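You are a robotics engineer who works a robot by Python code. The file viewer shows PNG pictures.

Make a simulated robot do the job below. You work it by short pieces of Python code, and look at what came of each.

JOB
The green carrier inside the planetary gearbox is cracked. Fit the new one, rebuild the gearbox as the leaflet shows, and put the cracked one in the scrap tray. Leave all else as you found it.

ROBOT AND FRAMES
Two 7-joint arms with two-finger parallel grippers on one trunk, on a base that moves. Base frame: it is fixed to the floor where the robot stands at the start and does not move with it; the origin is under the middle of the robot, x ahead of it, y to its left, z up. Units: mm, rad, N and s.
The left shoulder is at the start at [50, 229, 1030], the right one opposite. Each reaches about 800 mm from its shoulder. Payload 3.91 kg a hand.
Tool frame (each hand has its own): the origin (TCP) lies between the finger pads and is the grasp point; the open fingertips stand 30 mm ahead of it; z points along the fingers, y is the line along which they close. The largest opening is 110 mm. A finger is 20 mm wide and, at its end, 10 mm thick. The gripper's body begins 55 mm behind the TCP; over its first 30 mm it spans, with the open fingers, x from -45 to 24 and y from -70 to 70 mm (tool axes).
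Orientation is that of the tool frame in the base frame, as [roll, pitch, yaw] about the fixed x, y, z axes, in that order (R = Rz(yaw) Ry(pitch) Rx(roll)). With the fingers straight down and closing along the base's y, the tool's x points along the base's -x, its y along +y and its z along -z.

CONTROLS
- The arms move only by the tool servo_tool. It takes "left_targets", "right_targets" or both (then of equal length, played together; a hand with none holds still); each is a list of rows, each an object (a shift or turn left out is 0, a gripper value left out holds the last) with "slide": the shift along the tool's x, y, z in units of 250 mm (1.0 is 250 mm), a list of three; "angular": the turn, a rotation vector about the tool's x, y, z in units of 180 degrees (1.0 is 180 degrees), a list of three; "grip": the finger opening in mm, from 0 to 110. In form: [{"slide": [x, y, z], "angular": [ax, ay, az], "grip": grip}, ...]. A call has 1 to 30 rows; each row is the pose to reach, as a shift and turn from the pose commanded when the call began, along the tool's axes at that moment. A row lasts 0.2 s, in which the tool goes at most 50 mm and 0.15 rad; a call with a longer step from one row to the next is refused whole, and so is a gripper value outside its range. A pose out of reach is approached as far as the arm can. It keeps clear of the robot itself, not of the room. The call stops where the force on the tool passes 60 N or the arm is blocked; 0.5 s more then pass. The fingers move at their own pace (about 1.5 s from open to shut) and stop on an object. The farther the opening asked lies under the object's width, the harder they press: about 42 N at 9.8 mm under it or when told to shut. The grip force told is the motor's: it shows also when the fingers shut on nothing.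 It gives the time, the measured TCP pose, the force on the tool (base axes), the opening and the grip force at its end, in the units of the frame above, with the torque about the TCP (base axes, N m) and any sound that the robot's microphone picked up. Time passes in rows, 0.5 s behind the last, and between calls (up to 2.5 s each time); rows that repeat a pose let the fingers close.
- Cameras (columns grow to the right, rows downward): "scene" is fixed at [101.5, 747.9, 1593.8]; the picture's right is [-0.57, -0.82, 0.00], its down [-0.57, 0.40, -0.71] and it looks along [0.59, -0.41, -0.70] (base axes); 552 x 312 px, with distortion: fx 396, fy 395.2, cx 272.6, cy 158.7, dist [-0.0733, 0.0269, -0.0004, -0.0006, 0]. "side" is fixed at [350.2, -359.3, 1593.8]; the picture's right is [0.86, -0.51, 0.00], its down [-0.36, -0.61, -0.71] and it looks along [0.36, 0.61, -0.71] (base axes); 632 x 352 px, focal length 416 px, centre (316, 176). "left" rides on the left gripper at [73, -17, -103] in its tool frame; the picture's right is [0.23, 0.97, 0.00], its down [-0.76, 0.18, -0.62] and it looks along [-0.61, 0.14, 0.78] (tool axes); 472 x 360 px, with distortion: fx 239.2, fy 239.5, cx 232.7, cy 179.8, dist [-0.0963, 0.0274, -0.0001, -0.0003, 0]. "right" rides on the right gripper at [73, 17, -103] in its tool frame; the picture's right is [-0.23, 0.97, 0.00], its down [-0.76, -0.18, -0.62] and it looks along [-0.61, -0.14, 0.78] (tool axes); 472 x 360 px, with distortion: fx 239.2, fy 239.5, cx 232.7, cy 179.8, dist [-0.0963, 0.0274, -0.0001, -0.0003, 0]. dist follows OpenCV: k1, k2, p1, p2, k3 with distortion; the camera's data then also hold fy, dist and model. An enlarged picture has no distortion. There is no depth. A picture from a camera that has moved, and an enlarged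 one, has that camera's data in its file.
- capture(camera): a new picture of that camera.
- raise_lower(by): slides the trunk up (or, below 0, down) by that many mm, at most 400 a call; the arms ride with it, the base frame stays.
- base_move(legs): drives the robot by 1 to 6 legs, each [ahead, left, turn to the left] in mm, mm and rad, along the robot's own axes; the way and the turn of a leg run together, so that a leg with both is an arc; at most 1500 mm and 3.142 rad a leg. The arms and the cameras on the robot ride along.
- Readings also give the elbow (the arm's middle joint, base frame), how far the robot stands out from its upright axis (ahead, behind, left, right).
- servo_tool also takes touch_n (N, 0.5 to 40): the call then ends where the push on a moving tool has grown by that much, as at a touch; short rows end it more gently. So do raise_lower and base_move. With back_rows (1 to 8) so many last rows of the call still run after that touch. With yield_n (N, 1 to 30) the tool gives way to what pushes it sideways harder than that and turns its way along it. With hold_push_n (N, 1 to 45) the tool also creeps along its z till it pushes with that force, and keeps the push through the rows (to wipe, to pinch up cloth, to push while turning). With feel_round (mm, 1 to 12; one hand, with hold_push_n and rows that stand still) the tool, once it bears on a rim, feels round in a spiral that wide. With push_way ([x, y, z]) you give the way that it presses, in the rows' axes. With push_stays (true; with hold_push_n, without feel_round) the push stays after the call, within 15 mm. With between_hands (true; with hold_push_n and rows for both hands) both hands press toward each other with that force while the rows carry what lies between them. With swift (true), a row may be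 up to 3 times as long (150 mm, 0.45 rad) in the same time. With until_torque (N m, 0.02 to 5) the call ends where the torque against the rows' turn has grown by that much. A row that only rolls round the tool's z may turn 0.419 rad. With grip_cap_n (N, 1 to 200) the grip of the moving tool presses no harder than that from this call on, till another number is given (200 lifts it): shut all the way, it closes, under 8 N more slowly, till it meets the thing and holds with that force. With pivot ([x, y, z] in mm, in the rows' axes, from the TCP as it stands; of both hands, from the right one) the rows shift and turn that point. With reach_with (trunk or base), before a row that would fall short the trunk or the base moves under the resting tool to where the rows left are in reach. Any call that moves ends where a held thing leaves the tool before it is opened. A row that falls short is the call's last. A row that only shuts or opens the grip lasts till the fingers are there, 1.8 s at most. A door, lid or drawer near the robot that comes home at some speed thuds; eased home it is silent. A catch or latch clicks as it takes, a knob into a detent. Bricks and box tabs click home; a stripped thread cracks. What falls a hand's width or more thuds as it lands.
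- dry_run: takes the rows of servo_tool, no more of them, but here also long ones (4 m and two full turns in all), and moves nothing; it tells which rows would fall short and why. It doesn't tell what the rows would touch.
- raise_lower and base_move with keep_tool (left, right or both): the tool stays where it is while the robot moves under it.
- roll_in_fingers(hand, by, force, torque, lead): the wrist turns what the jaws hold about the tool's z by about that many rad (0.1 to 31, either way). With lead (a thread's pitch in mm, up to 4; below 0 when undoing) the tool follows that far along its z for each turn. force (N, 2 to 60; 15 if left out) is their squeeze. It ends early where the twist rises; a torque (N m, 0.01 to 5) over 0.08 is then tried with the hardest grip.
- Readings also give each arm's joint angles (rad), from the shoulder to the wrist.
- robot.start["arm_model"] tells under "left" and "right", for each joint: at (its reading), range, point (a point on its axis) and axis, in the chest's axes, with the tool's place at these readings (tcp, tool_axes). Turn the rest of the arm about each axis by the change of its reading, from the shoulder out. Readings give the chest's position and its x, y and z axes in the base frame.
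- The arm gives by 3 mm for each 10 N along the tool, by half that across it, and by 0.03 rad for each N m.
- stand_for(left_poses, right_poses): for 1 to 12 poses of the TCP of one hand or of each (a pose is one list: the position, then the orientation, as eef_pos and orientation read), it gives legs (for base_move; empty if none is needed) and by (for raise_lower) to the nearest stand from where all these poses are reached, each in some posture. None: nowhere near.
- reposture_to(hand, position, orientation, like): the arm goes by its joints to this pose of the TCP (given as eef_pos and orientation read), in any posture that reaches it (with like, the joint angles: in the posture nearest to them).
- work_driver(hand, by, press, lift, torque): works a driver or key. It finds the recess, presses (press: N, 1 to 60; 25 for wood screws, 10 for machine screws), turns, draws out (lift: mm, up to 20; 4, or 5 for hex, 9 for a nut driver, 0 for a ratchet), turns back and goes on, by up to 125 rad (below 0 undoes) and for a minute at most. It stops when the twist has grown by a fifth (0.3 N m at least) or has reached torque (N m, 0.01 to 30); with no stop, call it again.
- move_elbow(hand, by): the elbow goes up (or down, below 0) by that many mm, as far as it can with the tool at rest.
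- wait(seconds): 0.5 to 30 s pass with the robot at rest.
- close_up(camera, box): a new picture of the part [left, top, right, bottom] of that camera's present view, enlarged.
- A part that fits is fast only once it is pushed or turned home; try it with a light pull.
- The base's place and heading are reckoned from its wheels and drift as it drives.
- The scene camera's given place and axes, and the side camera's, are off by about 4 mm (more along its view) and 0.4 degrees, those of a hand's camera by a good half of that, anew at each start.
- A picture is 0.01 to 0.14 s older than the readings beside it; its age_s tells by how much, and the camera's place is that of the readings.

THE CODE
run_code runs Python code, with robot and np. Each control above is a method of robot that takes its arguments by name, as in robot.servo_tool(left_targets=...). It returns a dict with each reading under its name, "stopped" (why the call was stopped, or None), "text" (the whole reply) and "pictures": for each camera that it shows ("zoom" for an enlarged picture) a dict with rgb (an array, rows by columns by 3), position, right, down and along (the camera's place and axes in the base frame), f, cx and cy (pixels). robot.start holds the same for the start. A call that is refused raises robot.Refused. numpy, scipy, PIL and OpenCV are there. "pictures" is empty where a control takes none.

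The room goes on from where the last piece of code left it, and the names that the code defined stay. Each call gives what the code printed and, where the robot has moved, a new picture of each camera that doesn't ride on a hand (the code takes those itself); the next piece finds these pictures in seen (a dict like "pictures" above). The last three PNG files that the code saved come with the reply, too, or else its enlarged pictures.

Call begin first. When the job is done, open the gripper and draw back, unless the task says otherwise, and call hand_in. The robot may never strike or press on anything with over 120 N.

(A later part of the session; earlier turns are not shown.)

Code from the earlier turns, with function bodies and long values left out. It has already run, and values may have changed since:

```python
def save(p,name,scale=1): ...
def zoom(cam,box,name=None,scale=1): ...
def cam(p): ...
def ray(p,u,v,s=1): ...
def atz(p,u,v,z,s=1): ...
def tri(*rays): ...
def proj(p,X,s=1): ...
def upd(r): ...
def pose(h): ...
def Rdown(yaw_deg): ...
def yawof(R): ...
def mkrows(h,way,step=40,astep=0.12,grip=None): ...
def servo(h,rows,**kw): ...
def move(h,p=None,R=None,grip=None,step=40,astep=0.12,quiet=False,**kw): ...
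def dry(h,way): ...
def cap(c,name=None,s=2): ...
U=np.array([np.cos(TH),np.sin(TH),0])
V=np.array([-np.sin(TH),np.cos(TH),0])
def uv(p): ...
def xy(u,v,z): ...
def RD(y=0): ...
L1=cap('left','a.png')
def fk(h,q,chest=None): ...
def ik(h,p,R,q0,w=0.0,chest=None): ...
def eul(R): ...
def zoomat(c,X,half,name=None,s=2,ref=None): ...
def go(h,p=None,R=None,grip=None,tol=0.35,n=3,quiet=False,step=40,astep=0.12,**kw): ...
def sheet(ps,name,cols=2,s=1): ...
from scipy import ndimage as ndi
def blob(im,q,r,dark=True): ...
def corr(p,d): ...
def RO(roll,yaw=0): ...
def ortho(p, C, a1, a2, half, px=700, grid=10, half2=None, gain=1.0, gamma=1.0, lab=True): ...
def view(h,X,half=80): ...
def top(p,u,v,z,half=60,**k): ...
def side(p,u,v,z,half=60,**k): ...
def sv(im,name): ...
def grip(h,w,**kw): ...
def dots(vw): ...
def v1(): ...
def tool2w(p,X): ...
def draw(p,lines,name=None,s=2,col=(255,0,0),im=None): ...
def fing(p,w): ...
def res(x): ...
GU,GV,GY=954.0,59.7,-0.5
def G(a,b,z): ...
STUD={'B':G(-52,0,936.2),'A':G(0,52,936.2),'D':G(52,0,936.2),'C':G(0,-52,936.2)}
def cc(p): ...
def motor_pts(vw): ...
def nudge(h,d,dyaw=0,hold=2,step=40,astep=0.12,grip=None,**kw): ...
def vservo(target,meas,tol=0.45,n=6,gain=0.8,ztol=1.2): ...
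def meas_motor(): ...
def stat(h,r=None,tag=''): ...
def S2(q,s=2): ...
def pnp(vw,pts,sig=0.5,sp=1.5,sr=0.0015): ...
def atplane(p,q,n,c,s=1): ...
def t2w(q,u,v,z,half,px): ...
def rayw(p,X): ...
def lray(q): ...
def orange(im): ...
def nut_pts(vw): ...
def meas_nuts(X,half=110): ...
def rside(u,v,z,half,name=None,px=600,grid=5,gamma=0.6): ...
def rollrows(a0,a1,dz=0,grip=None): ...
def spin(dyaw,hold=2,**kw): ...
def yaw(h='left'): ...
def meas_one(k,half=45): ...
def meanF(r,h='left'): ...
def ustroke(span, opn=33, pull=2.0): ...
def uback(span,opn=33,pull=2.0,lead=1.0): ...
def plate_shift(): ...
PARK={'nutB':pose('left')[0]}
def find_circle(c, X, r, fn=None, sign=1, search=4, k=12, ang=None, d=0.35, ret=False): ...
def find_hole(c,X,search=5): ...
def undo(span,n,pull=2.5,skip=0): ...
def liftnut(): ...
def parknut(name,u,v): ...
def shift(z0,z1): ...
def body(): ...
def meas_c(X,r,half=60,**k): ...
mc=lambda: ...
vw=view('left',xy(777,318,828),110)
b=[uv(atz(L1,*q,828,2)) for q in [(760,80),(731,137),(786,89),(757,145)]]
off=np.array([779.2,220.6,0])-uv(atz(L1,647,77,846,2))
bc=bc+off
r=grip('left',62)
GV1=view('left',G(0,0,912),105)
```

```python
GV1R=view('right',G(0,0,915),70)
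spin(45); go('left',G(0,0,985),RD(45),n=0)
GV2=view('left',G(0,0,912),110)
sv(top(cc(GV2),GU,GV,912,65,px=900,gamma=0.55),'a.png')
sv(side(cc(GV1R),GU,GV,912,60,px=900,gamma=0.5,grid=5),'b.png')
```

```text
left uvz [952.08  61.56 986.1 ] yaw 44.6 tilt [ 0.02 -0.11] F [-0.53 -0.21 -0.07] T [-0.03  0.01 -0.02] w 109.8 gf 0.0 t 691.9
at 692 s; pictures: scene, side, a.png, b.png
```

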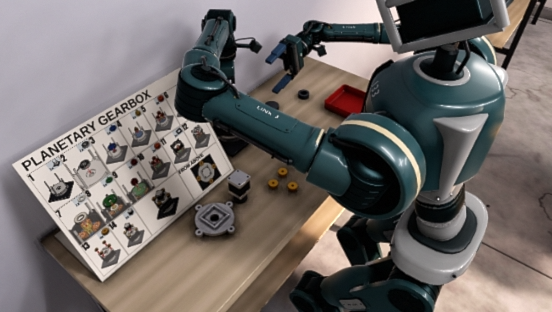

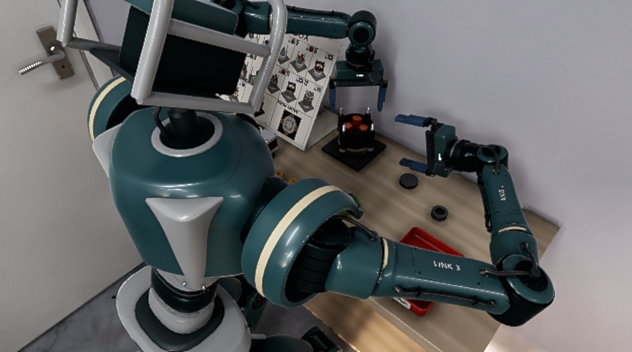

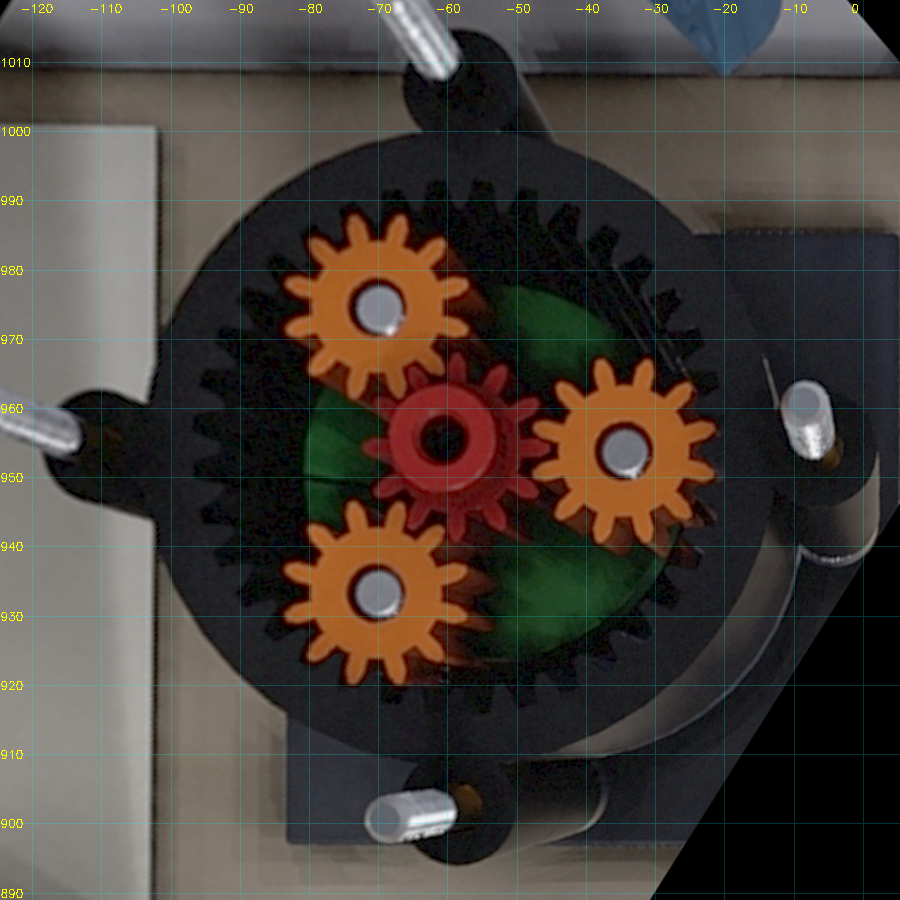

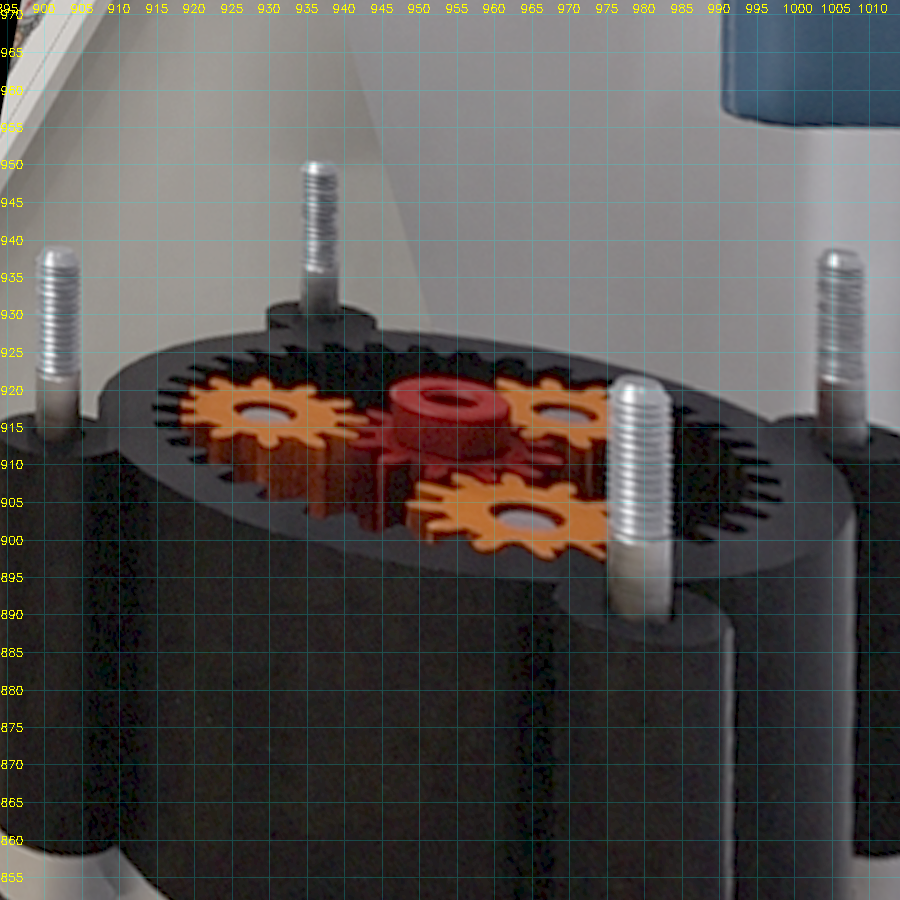

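```python
def rereg(vw,items,u,v,z,half,px):
    c0=cc(vw); pts=[(X,proj(c0,t2w(q,u,v,z,half,px))[0]) for X,q in items]; return pnp(vw,pts)
print(rereg(GV1,[(STUD['B'],(477,886)),(STUD['C'],(944,423)),(STUD['A'],(15,418))],GU,GV,912,65,1000)[1],GV1['e'][:3])
def sidereg(vw,items,u,v,z,half,px,**k):
    c0=cc(vw); kk=px/(2*half)
    pts=[(X,proj(c0,xy(u-half+(q[0]+.5)/kk,v,z+half-(q[1]+.5)/kk))[0]) for X,q in items]; return pnp(vw,pts,**k)
print(sidereg(GV1R,[(STUD['B'],(58,252)),(STUD['A'],(320,164)),(STUD['C'],(639,383)),(STUD['D'],(841,254))],GU,GV,912,60,900,sp=3,sr=0.003)[1],GV1R['e'])
def toG(X):
    q=uv(X); a,b=q[0]-GU,q[1]-GV; c,s_=np.cos(np.radians(GY)),np.sin(np.radians(GY)); return np.array([c*a+s_*b,-s_*a+c*b,q[2]])
def ringsamp(c,X,r,A):
    P=np.array([X+U*r*np.cos(a)+V*r*np.sin(a) for a in A]); q=proj(c,P)
    return np.stack([ndi.map_coordinates(c['rgb'][...,i].astype(float),[q[:,1],q[:,0]],order=1) for i in range(3)],1)
def phase(c,X,n=12,rs=(11.5,12,12.5,13),ch=1,sect=None,fn=None):
    A=np.radians(np.arange(0,360,1.) if sect is None else np.arange(sect[0],sect[1],1.)); tot=0
    for r in rs:
        s_=ringsamp(c,X,r,A); g=s_[:,ch] if fn is None else fn(s_)
        g=np.clip(g,np.percentile(g,45),np.percentile(g,90)); g=g-g.mean(); tot=tot+(g*np.exp(1j*n*A)).sum()/(np.abs(g).sum()+1e-6)
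    return (np.degrees(np.angle(tot))/n)%(360/n),abs(tot)/len(rs)   # angle of a tooth, table frame
RB=lambda im: im[...,0]-im[...,2]
PANG={'P1':-90,'P2':30,'P3':150}
for k,a in PANG.items():
    X=G(24*np.cos(np.radians(a)),24*np.sin(np.radians(a)),910.5)
    Y=find_circle(cc(GV1),X,4.2,fn=RB,search=3); s1=find_circle.s
    Y2=find_circle(cc(GV1R),X,4.2,fn=RB,search=4); 
    T,e=tri(rayw(cc(GV1),Y),rayw(cc(GV1R),Y2)); print(k,toG(Y),s1,toG(T),e,'phase',phase(cc(GV1),Y))
Y=find_circle(cc(GV1),G(0,0,916.8),3.7,fn=RB,search=3); Y2=find_circle(cc(GV1R),G(0,0,916.8),3.7,fn=RB,search=4)
print('sun',toG(Y),toG(tri(rayw(cc(GV1),Y),rayw(cc(GV1R),Y2))[0]),phase(cc(GV1),G(0,0,910.5),fn=lambda s_: s_[:,0]-1.8*s_[:,1]))
print('ring',phase(cc(GV1),G(0,0,912),n=36,rs=(35.5,36,36.5),fn=lambda s_: np.minimum(s_[:,2],s_[:,2]*2-s_[:,0])))
sv(top(cc(GV1),GU,GV,910.5,42,px=1000,gamma=0.55,grid=5),'a.png')
```

```text
0.4998931029271034 [1.22 0.1  1.12]
0.27360274591944744 [ 0.36 -1.63  0.92 -0.   -0.    0.  ]
P1 [  0.5  -24.02 910.5 ] 1.2996639013290405 [  0.08 -23.95 911.6 ] [0.09, 0.09] phase (np.float64(14.726187533034276), np.float64(0.6681898968588731))
P2 [ 21.28  12.26 910.5 ] 1.299499750137329 [ 20.74  12.11 911.62] [0.09, 0.09] phase (np.float64(14.693562338345723), np.float64(0.6720574429940097))
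P3 [-20.53  12.18 910.5 ] 1.2997479438781738 [-20.83  12.02 911.66] [0.09, 0.09] phase (np.float64(14.624082032058759), np.float64(0.6669325664084781))
sun [  0.26   0.34 916.8 ] [ -0.06   0.29 917.6 ] (np.float64(29.84949287917743), np.float64(0.362399399846155))
ring (np.float64(9.580461178196021), np.float64(0.4791909426204306))
at 692 s; pictures: a.png
```

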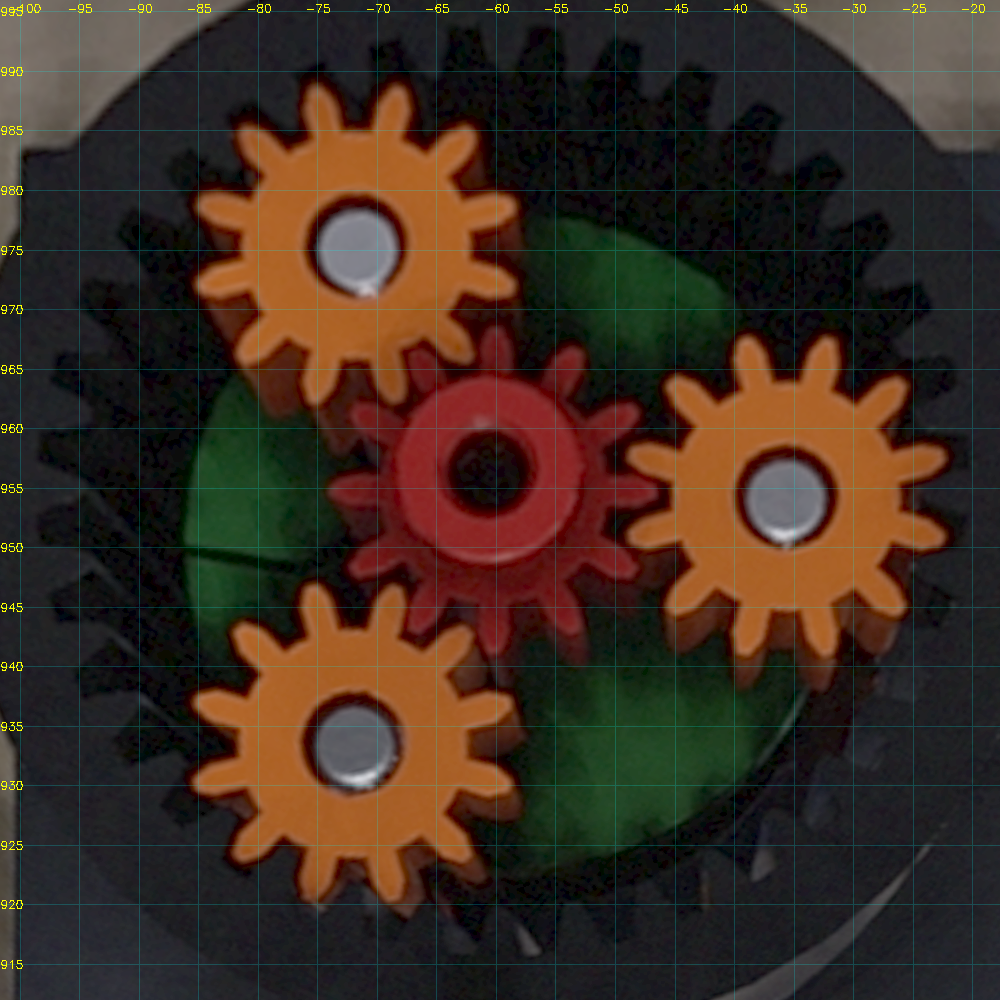

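```python
ZP=911.6
PIN={k:G(24*np.cos(np.radians(a)),24*np.sin(np.radians(a)),ZP) for k,a in PANG.items()}
def meas_planets(keys=('P1','P2','P3'),half=85,X=None):
    vw=view('left',G(0,0,ZP) if X is None else X,half); c=cc(vw); pts=[]
    for k in keys:
        Y=find_circle(c,PIN[k],4.3,fn=RB,search=4)
        if find_circle.s>0.9: pts.append((PIN[k],proj(c,Y)[0]))
    meas_planets.vw=vw; meas_planets.n=len(pts); assert pts
    return pnp(vw,pts,sig=0.7)[0]
tp,_=meas_planets()
r=nudge('left',G(0,0,945)-tp,step=4,touch_n=4); stat('left',r); assert not r['stopped']
tp,_=meas_planets()
r=nudge('left',G(0,0,924)-tp,step=3,touch_n=4); stat('left',r); assert not r['stopped']
vservo(G(0,0,924),lambda:meas_planets(half=110),n=4,tol=0.7,gain=0.65); print(meas_planets.n)
r=grip('left',0); stat('left',r)
RING_in=view('left',G(0,0,912),140); print(uv(meas_planets(half=110)[0]))
r=nudge('left',[0,0,6],step=1,touch_n=12); stat('left',r)
rside(GU,GV,900,70,'a.png',grid=10,px=800,gamma=0.45); save(view('left',G(0,0,912),140),'b.png',1.5)
```

```text
left uvz [955.27  60.04 945.3 ] yaw 44.6 tilt [ 0.06 -0.06] F [-0.01 -0.14  0.2 ] T [-0.01  0.03  0.03] w 109.8 gf 0.1 t 694.6
 left uvz [955.03  59.6  924.5 ] yaw 44.6 tilt [ 0.06 -0.06] F [ 0.69  0.08 -0.55] T [0.02 0.04 0.01] w 109.8 gf 0.1 t 696.8
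  vs [955.16  59.55 923.74] err [-1.16  0.15  0.26]
  vs [952.18  58.65 923.11] err [1.82 1.05 0.89]
  vs [955.05  60.11 924.42] err [-1.05 -0.41 -0.42]
  vs [954.99  60.07 924.3 ] err [-0.99 -0.37 -0.3 ]
3
 left uvz [954.21  59.33 924.7 ] yaw 44.6 tilt [ 0.06 -0.06] F [0.55 0.13 0.33] T [ 0.02  0.   -0.02] w 89.3 gf 41.6 t 700.1
[955.18  60.05 924.4 ]
 left uvz [955.26  60.36 929.4 ] yaw 44.6 tilt [ 0.06 -0.06] F [-0.42  0.26 -0.96] T [ 0.01  0.03 -0.04] w 89.3 gf 41.3 t 701.9
at 702 s; pictures: scene, side, a.png, b.png
```

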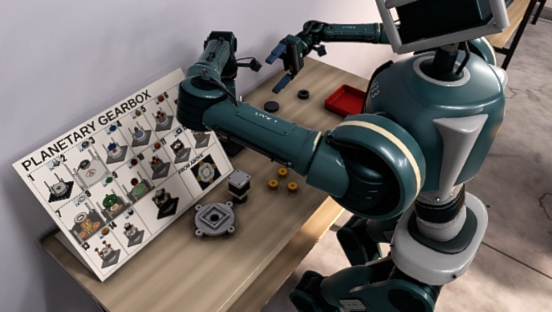

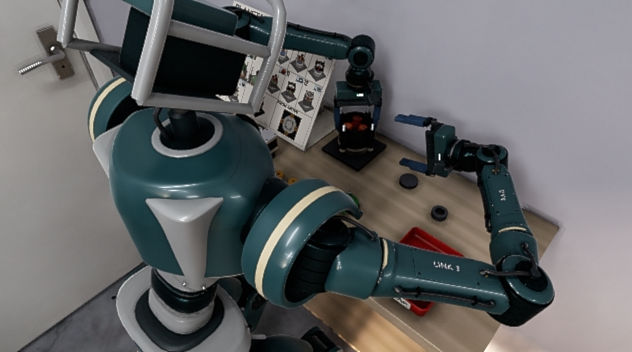

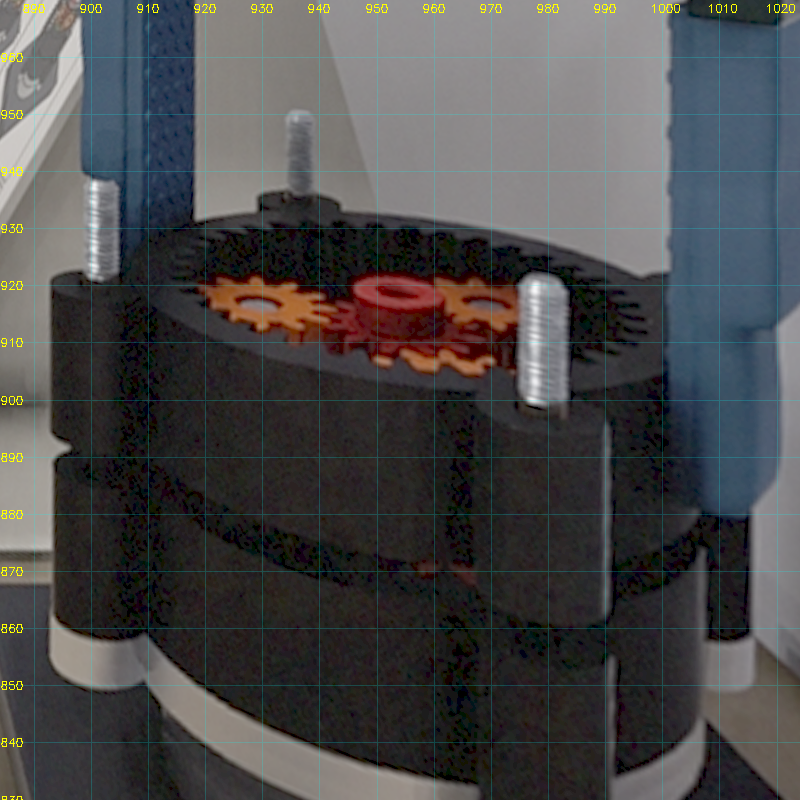

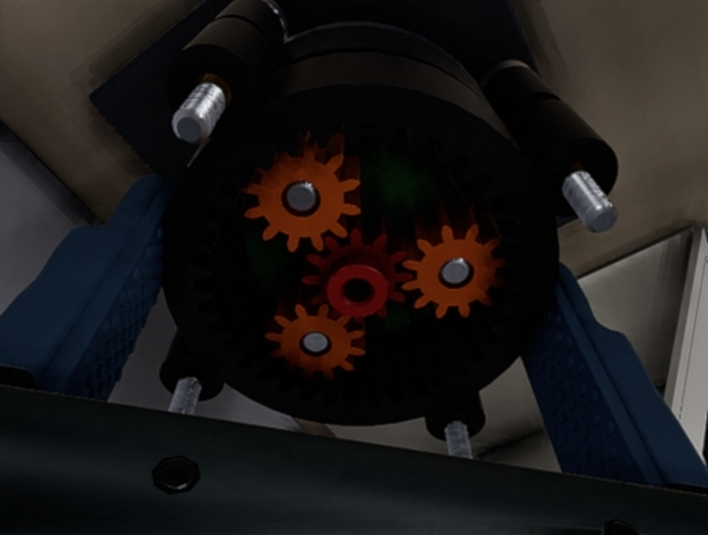

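```python
def lift_relief(total,stepmm=10,row=1.2,touch=7,k=0.3):
    done=0
    while done<total-0.1:
        d=min(stepmm,total-done); F=meanF(upd(robot.wait(seconds=0.5)))
        lat=np.array([F[0],F[1]]); lat=np.where(np.abs(lat)>1.2,lat*k,0).clip(-1.5,1.5)
        r=nudge('left',U*lat[0]+V*lat[1]+[0,0,d],step=row,touch_n=touch); stat('left',r)
        if r['stopped']: return False
        done+=d
    return True
ok=lift_relief(30)
rside(GU,GV,910,70,'a.png',grid=10,px=800,gamma=0.45)
if ok:
    ok=lift_relief(30)
    RING_up=view('left',G(0,0,930),140); save(RING_up,'b.png',1.5)
    rside(GU,GV,920,70,'c.png',grid=10,px=800,gamma=0.45)
```

```text
left uvz [954.53  59.33 940.  ] yaw 44.7 tilt [ 0.1  -0.02] F [ 1.8   0.54 -1.26] T [ 0.02 -0.03 -0.01] w 89.3 gf 41.2 t 704.8
 left uvz [955.8   58.72 950.2 ] yaw 44.7 tilt [ 0.02 -0.11] F [ 0.41  0.38 -1.41] T [-0.04  0.02 -0.02] w 89.3 gf 41.5 t 707.7
 left uvz [955.84  59.86 958.4 ] yaw 44.6 tilt [-0.02  0.02] F [-0.26  0.18 -0.48] T [0.02 0.02 0.05] w 89.3 gf 41.5 t 710.6
 left uvz [955.66  60.97 970.2 ] yaw 44.6 tilt [-0.02  0.02] F [ 0.07  0.21 -1.04] T [-0.02  0.01  0.  ] w 89.3 gf 41.1 t 713.5
 left uvz [954.78  59.46 981.6 ] yaw 44.6 tilt [-0.02  0.02] F [-0.04 -0.34 -0.71] T [-0.03 -0.01  0.02] w 89.3 gf 41.1 t 716.4
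 left uvz [956.26  59.84 989.8 ] yaw 44.6 tilt [-0.02  0.02] F [-0.08  0.07 -0.73] T [-0.01  0.03  0.  ] w 89.3 gf 41.7 t 719.3
at 719 s; pictures: scene, side, a.png, b.png, c.png
```

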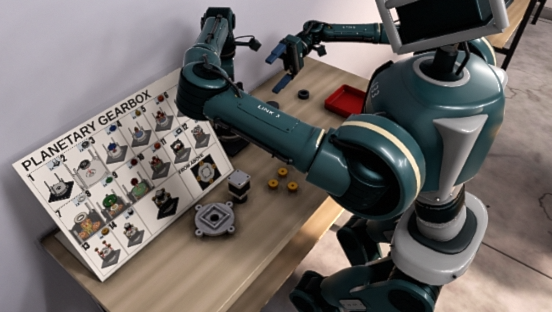

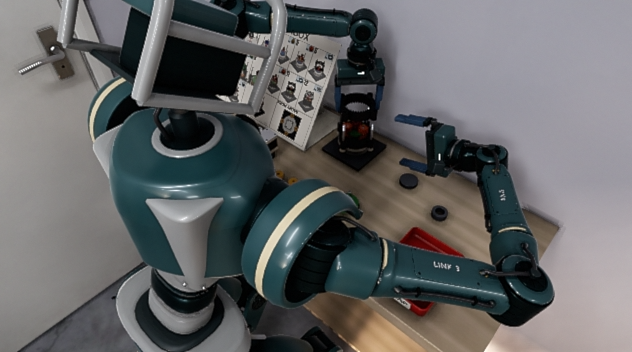

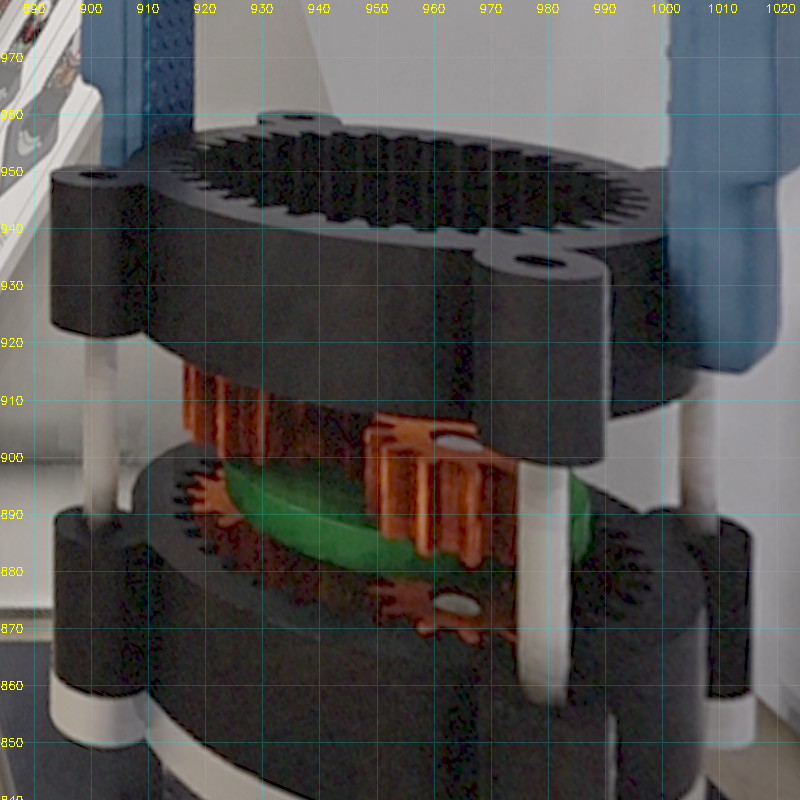

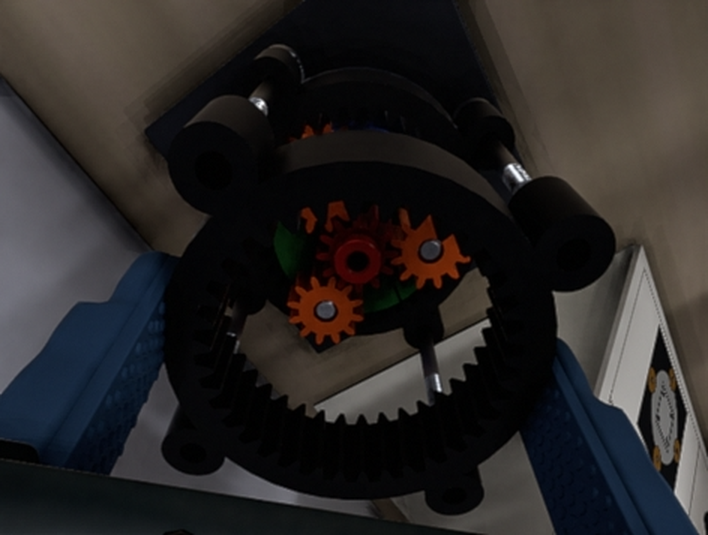

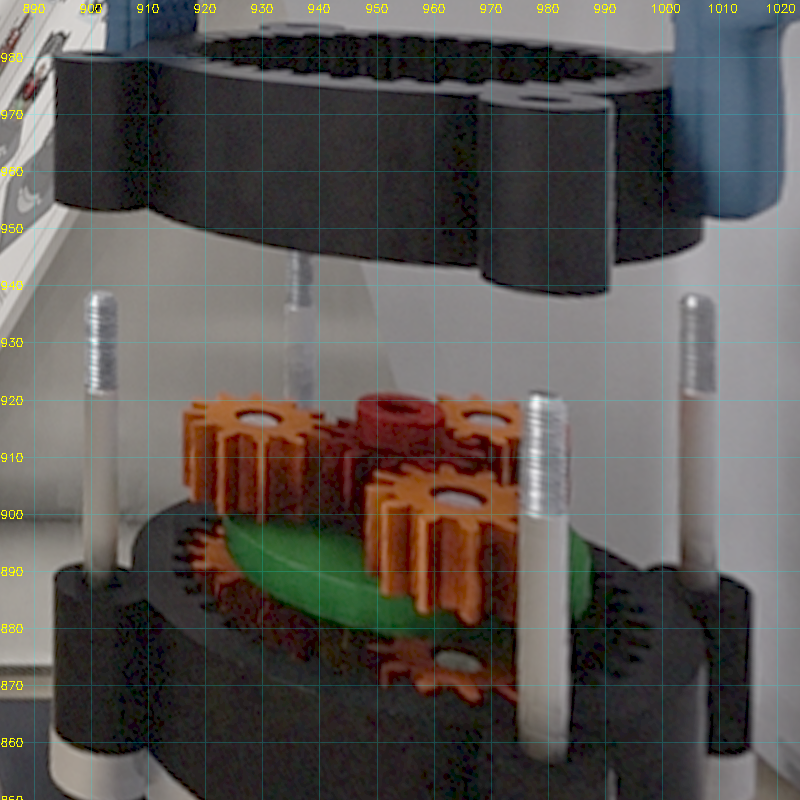

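```python
nudge('left',[0,0,20],step=8)
go('left',xy(780,70,1010),RD(45),n=0,quiet=True)
go('left',xy(745,460,1000),RD(45),n=0,step=35); body()
go('left',xy(745,460,880),RD(45),n=0,step=20)
r=move('left',xy(745,460,850),RD(45),step=1.5,touch_n=3); assert r['stopped']
nudge('left',[0,0,-0.8]); RING_REST=pose('left'); r=grip('left',110); stat('left',r)
nudge('left',[0,0,70],step=12)
save(view('left',np.r_[RING_REST[0][:2],846],130),'a.png')
go('left',xy(745,450,1000),RD(0),n=0,quiet=True)
go('left',xy(800,60,1000),RD(0),n=0,quiet=True)
go('left',G(15,0,990),RD(0),n=0)
GV3=view('left',G(0,0,905),105)
sv(top(cc(GV3),GU,GV,ZP,60,px=900,gamma=0.55),'b.png')
```

```text
left uvz [ 746.91  460.42 1002.9 ] yaw 44.9 tilt [-0.06 -0.1 ] F [ 0.01  0.58 -0.93] T [-0.04 -0.04  0.02] w 89.2 gf 40.9 t 725.4
chest [ 426.58    9.37 1112.7 ] axes z [0. 0. 1.] elbows [ 472.68  543.74 1107.6 ] [ 660.13 -455.09 1029.9 ] [1.988, 1.663, -1.693, 2.019, 1.667, -1.854, 1.162] [-334.0, 169.0]
 left uvz [744.82 460.44 878.8 ] yaw 44.9 tilt [-0.06 -0.1 ] F [ 0.1   0.18 -1.22] T [-0.01  0.03 -0.02] w 89.2 gf 41.5 t 727.3
 left uvz [747.54 460.11 855.9 ] yaw 44.9 tilt [ 0.02 -0.11] F [-0.45  0.24  1.8 ] T [ 0.06 -0.04  0.  ] w 89.3 gf 41.6 t 731.2
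   >> stopped in row 17 (left hand): touch
 left uvz [746.63 461.55 854.7 ] yaw 44.9 tilt [ 0.1  -0.02] F [-0.02  0.21  0.55] T [-0.02  0.04  0.02] w 110.0 gf 0.0 t 733.1
 left uvz [969.47  57.19 988.4 ] yaw 0.2 tilt [-0.    0.21] F [0.66 0.19 0.15] T [ 0.01 -0.   -0.02] w 110.0 gf 0.1 t 740.9
at 741 s; pictures: scene, side, a.png, b.png
```

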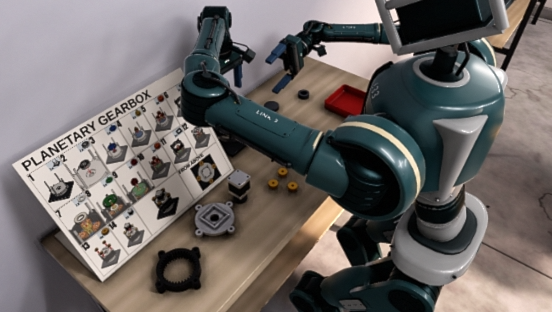

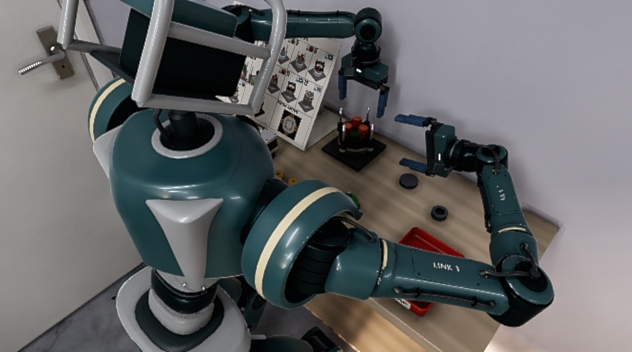

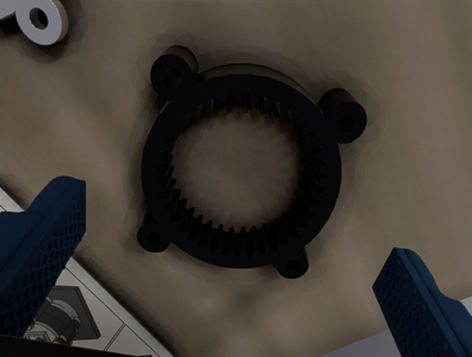

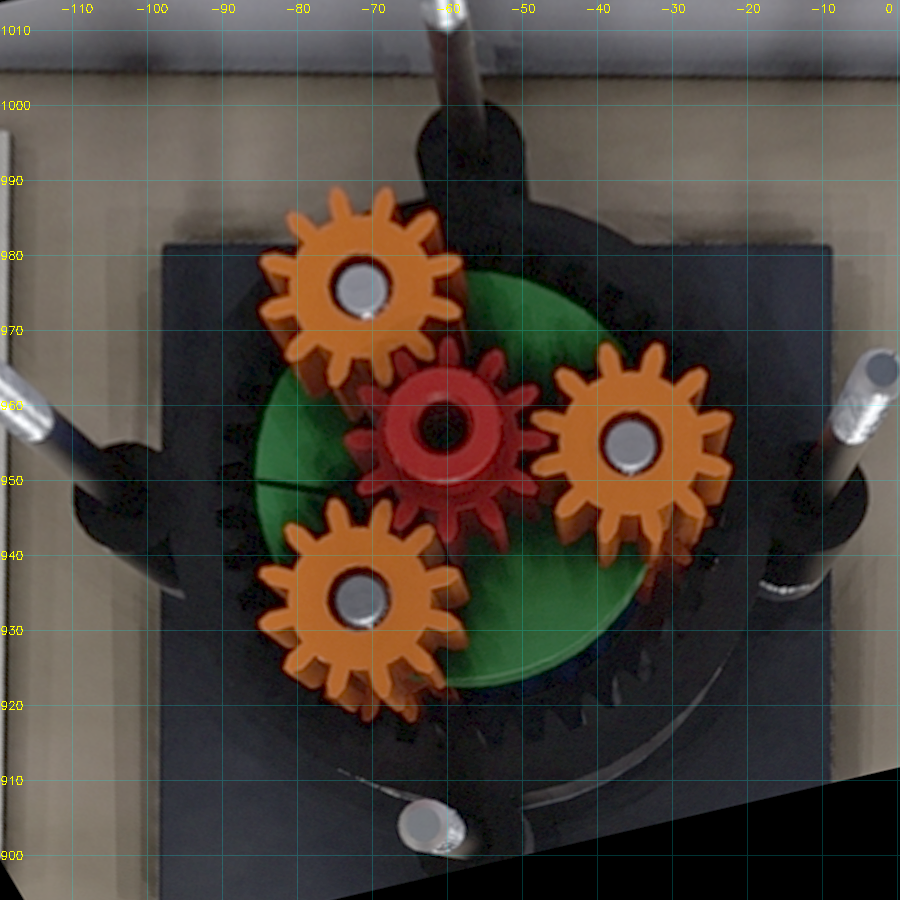

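```python
PYAW={'P1':90+GY,'P2':30+GY,'P3':-30+GY}
ONPIN=['P1','P2','P3']
def setyaw(y):
    d=y-yaw()
    if abs(d)>0.3: spin(d)
def take_planet(k):
    X=PIN[k].copy()
    grip('left',38)
    go('left',np.r_[X[:2],985],None,n=0,quiet=True); setyaw(PYAW[k])
    go('left',np.r_[X[:2],975],RD(PYAW[k]),n=0,step=8,quiet=True)
    m=lambda: meas_planets(ONPIN,half=95,X=(X+G(0,0,ZP))/2)
    tp,_=m(); r=nudge('left',np.r_[X[:2],948]-tp,step=3,touch_n=3); assert not r['stopped']
    tp,_=m(); r=nudge('left',np.r_[X[:2],930]-tp,step=2,touch_n=3); assert not r['stopped']
    vservo(np.r_[X[:2],929.5],m,n=5,tol=0.6,gain=0.6,ztol=1.3); print('n',meas_planets.n,'yaw',yaw())
    r=grip('left',0,grip_cap_n=20); stat('left',r)
    r=nudge('left',[0,0,8],step=1,touch_n=8); stat('left',r)
    return not r['stopped']
ok=take_planet('P3')
sheet([rside(933,72,915,35),view('left',PIN['P3'],70)],'a.png')
```

```text
vs [934.36  73.18 931.54] err [-1.04 -1.3  -2.04]
  vs [931.31  72.22 930.42] err [ 2.01 -0.34 -0.92]
  vs [933.82  72.38 929.7 ] err [-0.5 -0.5 -0.2]
  vs [933.83  72.37 929.59] err [-0.51 -0.48 -0.09]
  vs [933.19  71.4  928.06] err [0.14 0.48 1.44]
n 2 yaw -30.454690057904287
 left uvz [933.67  71.38 928.7 ] yaw -30.5 tilt [ 0.14 -0.11] F [0.07 0.01 0.14] T [-0.01 -0.01 -0.01] w 25.6 gf 20.3 t 754.3
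 left uvz [935.05  70.11 937.2 ] yaw -30.5 tilt [ 0.14 -0.11] F [-0.3  -0.25 -0.17] T [-0.   -0.04 -0.02] w 25.6 gf 20.2 t 756.5
at 757 s; pictures: scene, side, a.png
```

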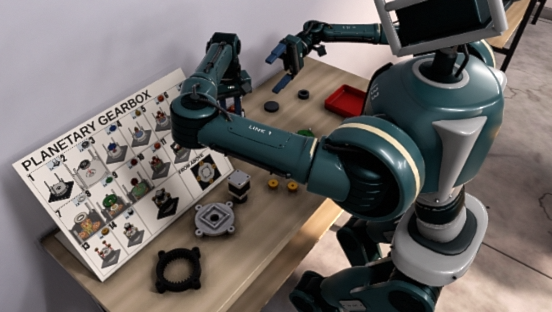

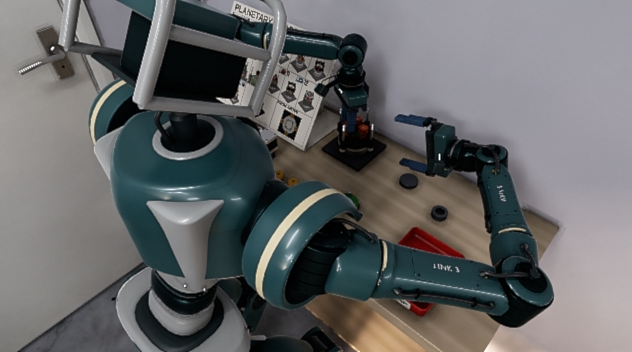

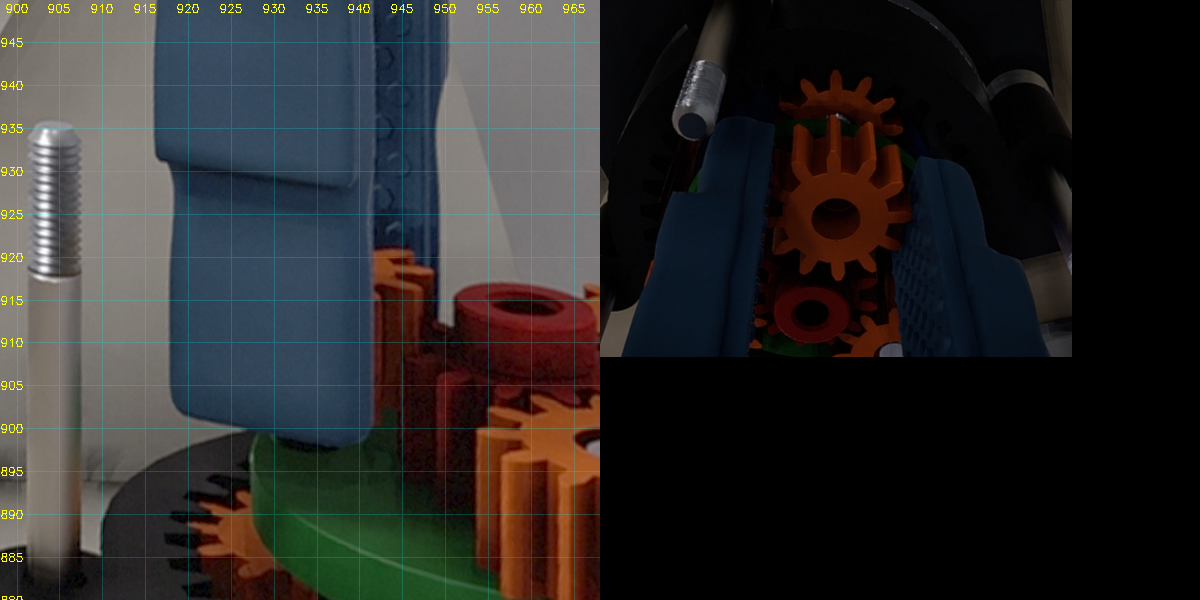

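```python
def park_gear(name,u,v,dz_bottom,ztop_h,opn=40,rb=4.3):
    P=pose('left')[0]
    go('left',np.r_[P[:2],990],None,n=0,step=10,quiet=True)
    go('left',xy(min(uv(P)[0],900),60,990),None,n=0,quiet=True); setyaw(0)
    go('left',xy(u,v,985),RD(0),n=0,quiet=True)
    go('left',xy(u,v,819+dz_bottom+16),RD(0),n=0,step=20,quiet=True)
    r=move('left',xy(u,v,819+dz_bottom-8),RD(0),step=1.2,touch_n=2.5); assert r['stopped']
    nudge('left',[0,0,-0.5]); P=pose('left')[0]; grip('left',opn)
    nudge('left',[0,0,32],step=8)
    X=np.r_[P[:2],819+ztop_h]; vw=view('left',X,50); Y=find_circle(cc(vw),X,rb,fn=RB,search=4); PARK[name]=Y
    print(name,'score',find_circle.s,uv(Y),'phase',phase(cc(vw),Y))
    nudge('left',[0,0,100],step=30)
    return vw
r=nudge('left',[0,0,14],step=1.2,touch_n=6); stat('left',r); assert not r['stopped']
ONPIN.remove('P3'); v1_=park_gear('P3',825,115,33.5,16)
vs=[v1_]
for k,v_ in (('P2',62),('P1',10)):
    go('left',xy(860,60,990),RD(0),n=0,quiet=True)
    assert take_planet(k)
    r=nudge('left',[0,0,14],step=1.2,touch_n=6); stat('left',r); assert not r['stopped']
    ONPIN.remove(k); vs.append(park_gear(k,825,v_,33.5,16))
sheet(vs,'a.png',3)
go('left',xy(860,60,990),RD(0),n=0,quiet=True,grip=80)
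go('left',G(10,0,985),RD(0),n=0)
GV4=view('left',G(0,0,900),90)
sv(top(cc(GV4),GU,GV,ZP,50,px=900,gamma=0.55),'b.png')
rside(GU,GV,905,45,'c.png',px=800,gamma=0.5);
```

```text
left uvz [933.98  70.03 950.3 ] yaw -30.5 tilt [ 0.14 -0.11] F [-0.21  0.34 -0.38] T [ 0.01 -0.01 -0.01] w 25.6 gf 19.7 t 759.5
 left uvz [826.78 114.94 851.9 ] yaw -0.0 tilt [ 0.06 -0.03] F [-0.17 -0.89 -0.4 ] T [ 0.04 -0.   -0.02] w 25.6 gf 20.1 t 769.6
   >> stopped in row 17 (left hand): touch
P3 score 1.2671524286270142 [825.45 114.83 835.  ] phase (np.float64(15.139477842909463), np.float64(0.42987266603812824))
  vs [974.78  71.8  929.76] err [ 0.11 -0.29 -0.26]
n 2 yaw 29.5446084115967
 left uvz [975.65  70.66 930.3 ] yaw 29.5 tilt [ 0.07 -0.  ] F [ 0.11 -0.09  0.06] T [-0.02  0.01  0.05] w 25.6 gf 20.1 t 784.9
 left uvz [975.68  69.4  939.3 ] yaw 29.5 tilt [ 0.07 -0.  ] F [-0.01 -0.35 -0.09] T [-0.02  0.02 -0.03] w 25.6 gf 19.7 t 787.1
 left uvz [974.94  70.05 951.6 ] yaw 29.5 tilt [ 0.07 -0.  ] F [ 0.12 -0.04 -0.1 ] T [ 0.02  0.02 -0.01] w 25.6 gf 20.2 t 790.1
 left uvz [825.15  61.61 851.7 ] yaw 0.2 tilt [ 0.12 -0.21] F [-0.4  -0.61  0.  ] T [-0.02 -0.02 -0.03] w 25.6 gf 19.7 t 800.0
   >> stopped in row 17 (left hand): touch
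P2 score 1.2490286827087402 [826.09  60.41 835.  ] phase (np.float64(14.99457314379326), np.float64(0.5150125663146874))
  vs [953.04  35.35 929.59] err [ 0.76  0.35 -0.09]
  vs [952.83  36.09 930.05] err [ 0.96 -0.39 -0.55]
  vs [955.6   36.41 929.41] err [-1.81 -0.71  0.09]
  vs [955.68  34.78 930.95] err [-1.89  0.92 -1.45]
  vs [952.46  34.37 928.43] err [1.33 1.33 1.07]
n 1 yaw 89.41869800276771
 left uvz [953.59  34.48 928.2 ] yaw 89.6 tilt [-0.32 -0.23] F [-0.06 -0.02  0.17] T [ 0.03  0.01 -0.05] w 25.7 gf 20.6 t 818.9
 left uvz [951.82  34.83 936.9 ] yaw 89.5 tilt [-0.32 -0.23] F [-0.56 -0.25  0.3 ] T [0.02 0.02 0.01] w 25.7 gf 20.2 t 821.1
 left uvz [953.69  35.82 949.7 ] yaw 89.6 tilt [-0.32 -0.23] F [ 0.23 -0.24 -0.25] T [-0.    0.02  0.  ] w 25.7 gf 20.1 t 824.1
 left uvz [826.34  11.28 850.8 ] yaw 0.2 tilt [-0.06  0.09] F [-0.02 -0.41 -0.3 ] T [-0.03 -0.01  0.02] w 25.7 gf 20.2 t 835.2
   >> stopped in row 17 (left hand): touch
P1 score 1.2444133758544922 [824.24  10.96 835.  ] phase (np.float64(14.174060809472522), np.float64(0.5331271168180792))
 left uvz [964.87  57.58 982.9 ] yaw -0.2 tilt [ 0.52 -0.04] F [ 0.73 -0.34 -0.3 ] T [-0.    0.03 -0.01] w 79.4 gf 0.0 t 841.7
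at 842 s; pictures: scene, side, a.png, b.png, c.png
```

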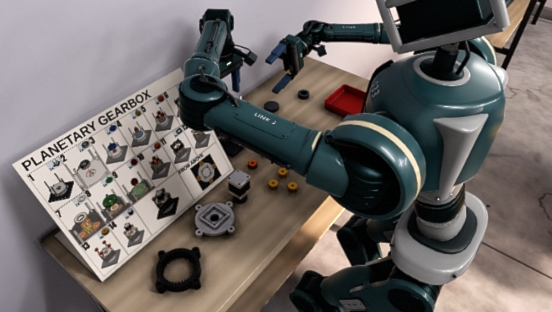

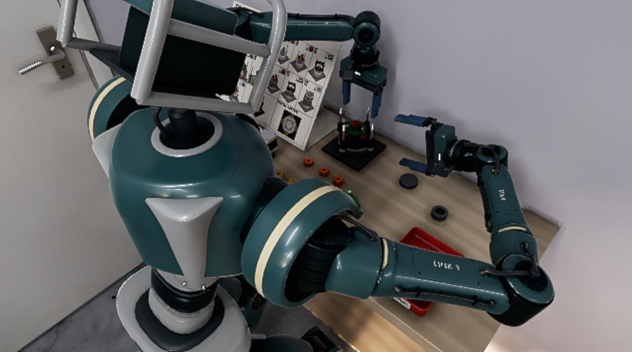

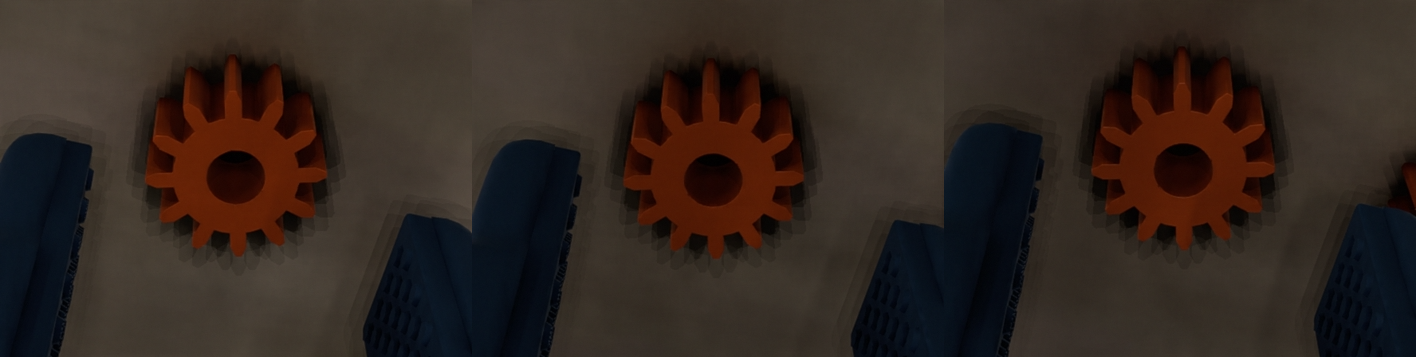

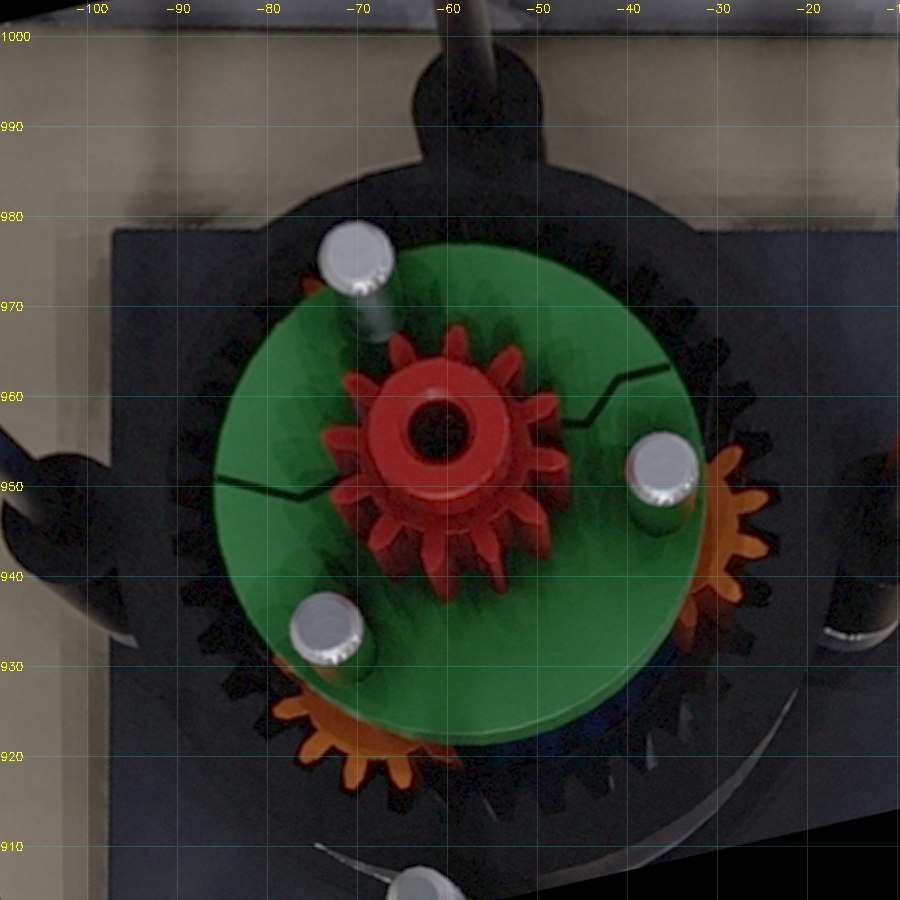

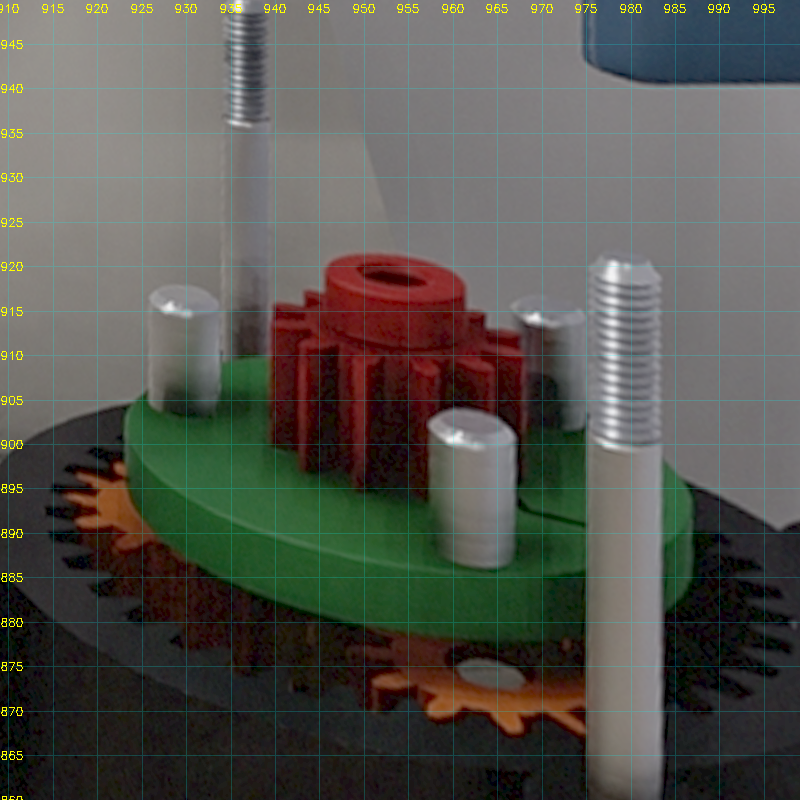

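```python
ZH=917.6
grip('left',24)
ms=lambda: meas_c(G(0,0,ZH),3.65,half=50,fn=RB,search=4)
go('left',G(0,0,965),RD(GY),n=0,step=8)
tp,_=ms(); r=nudge('left',G(0,0,952)-tp,step=3,touch_n=3); assert not r['stopped']
vservo(G(0,0,951),ms,n=5,tol=0.7,gain=0.6,ztol=1.5); print(find_circle.s)
r=nudge('left',[0,0,-12],step=0.8,touch_n=2); stat('left',r)
print(uv(ms()[0]))
sheet([rside(GU,GV,915,25,grid=2),meas_c.vw],'a.png')
```

```text
left uvz [953.51  61.11 965.9 ] yaw -0.7 tilt [-0.4  -0.03] F [-0.3  -0.04 -0.13] T [ 0.02 -0.02  0.01] w 23.6 gf 0.0 t 846.2
  vs [954.8   60.25 951.6 ] err [-0.8  -0.55 -0.6 ]
  vs [954.27  60.23 951.2 ] err [-0.27 -0.53 -0.2 ]
1.1974544525146484
 left uvz [953.09  61.77 942.2 ] yaw -0.7 tilt [-0.4   0.04] F [ 0.17 -0.79  0.7 ] T [-0.02 -0.03  0.01] w 23.7 gf 0.1 t 852.0
   >> stopped in row 15 (left hand): touch
[952.55  60.11 942.2 ]
at 852 s; pictures: scene, side, a.png
```

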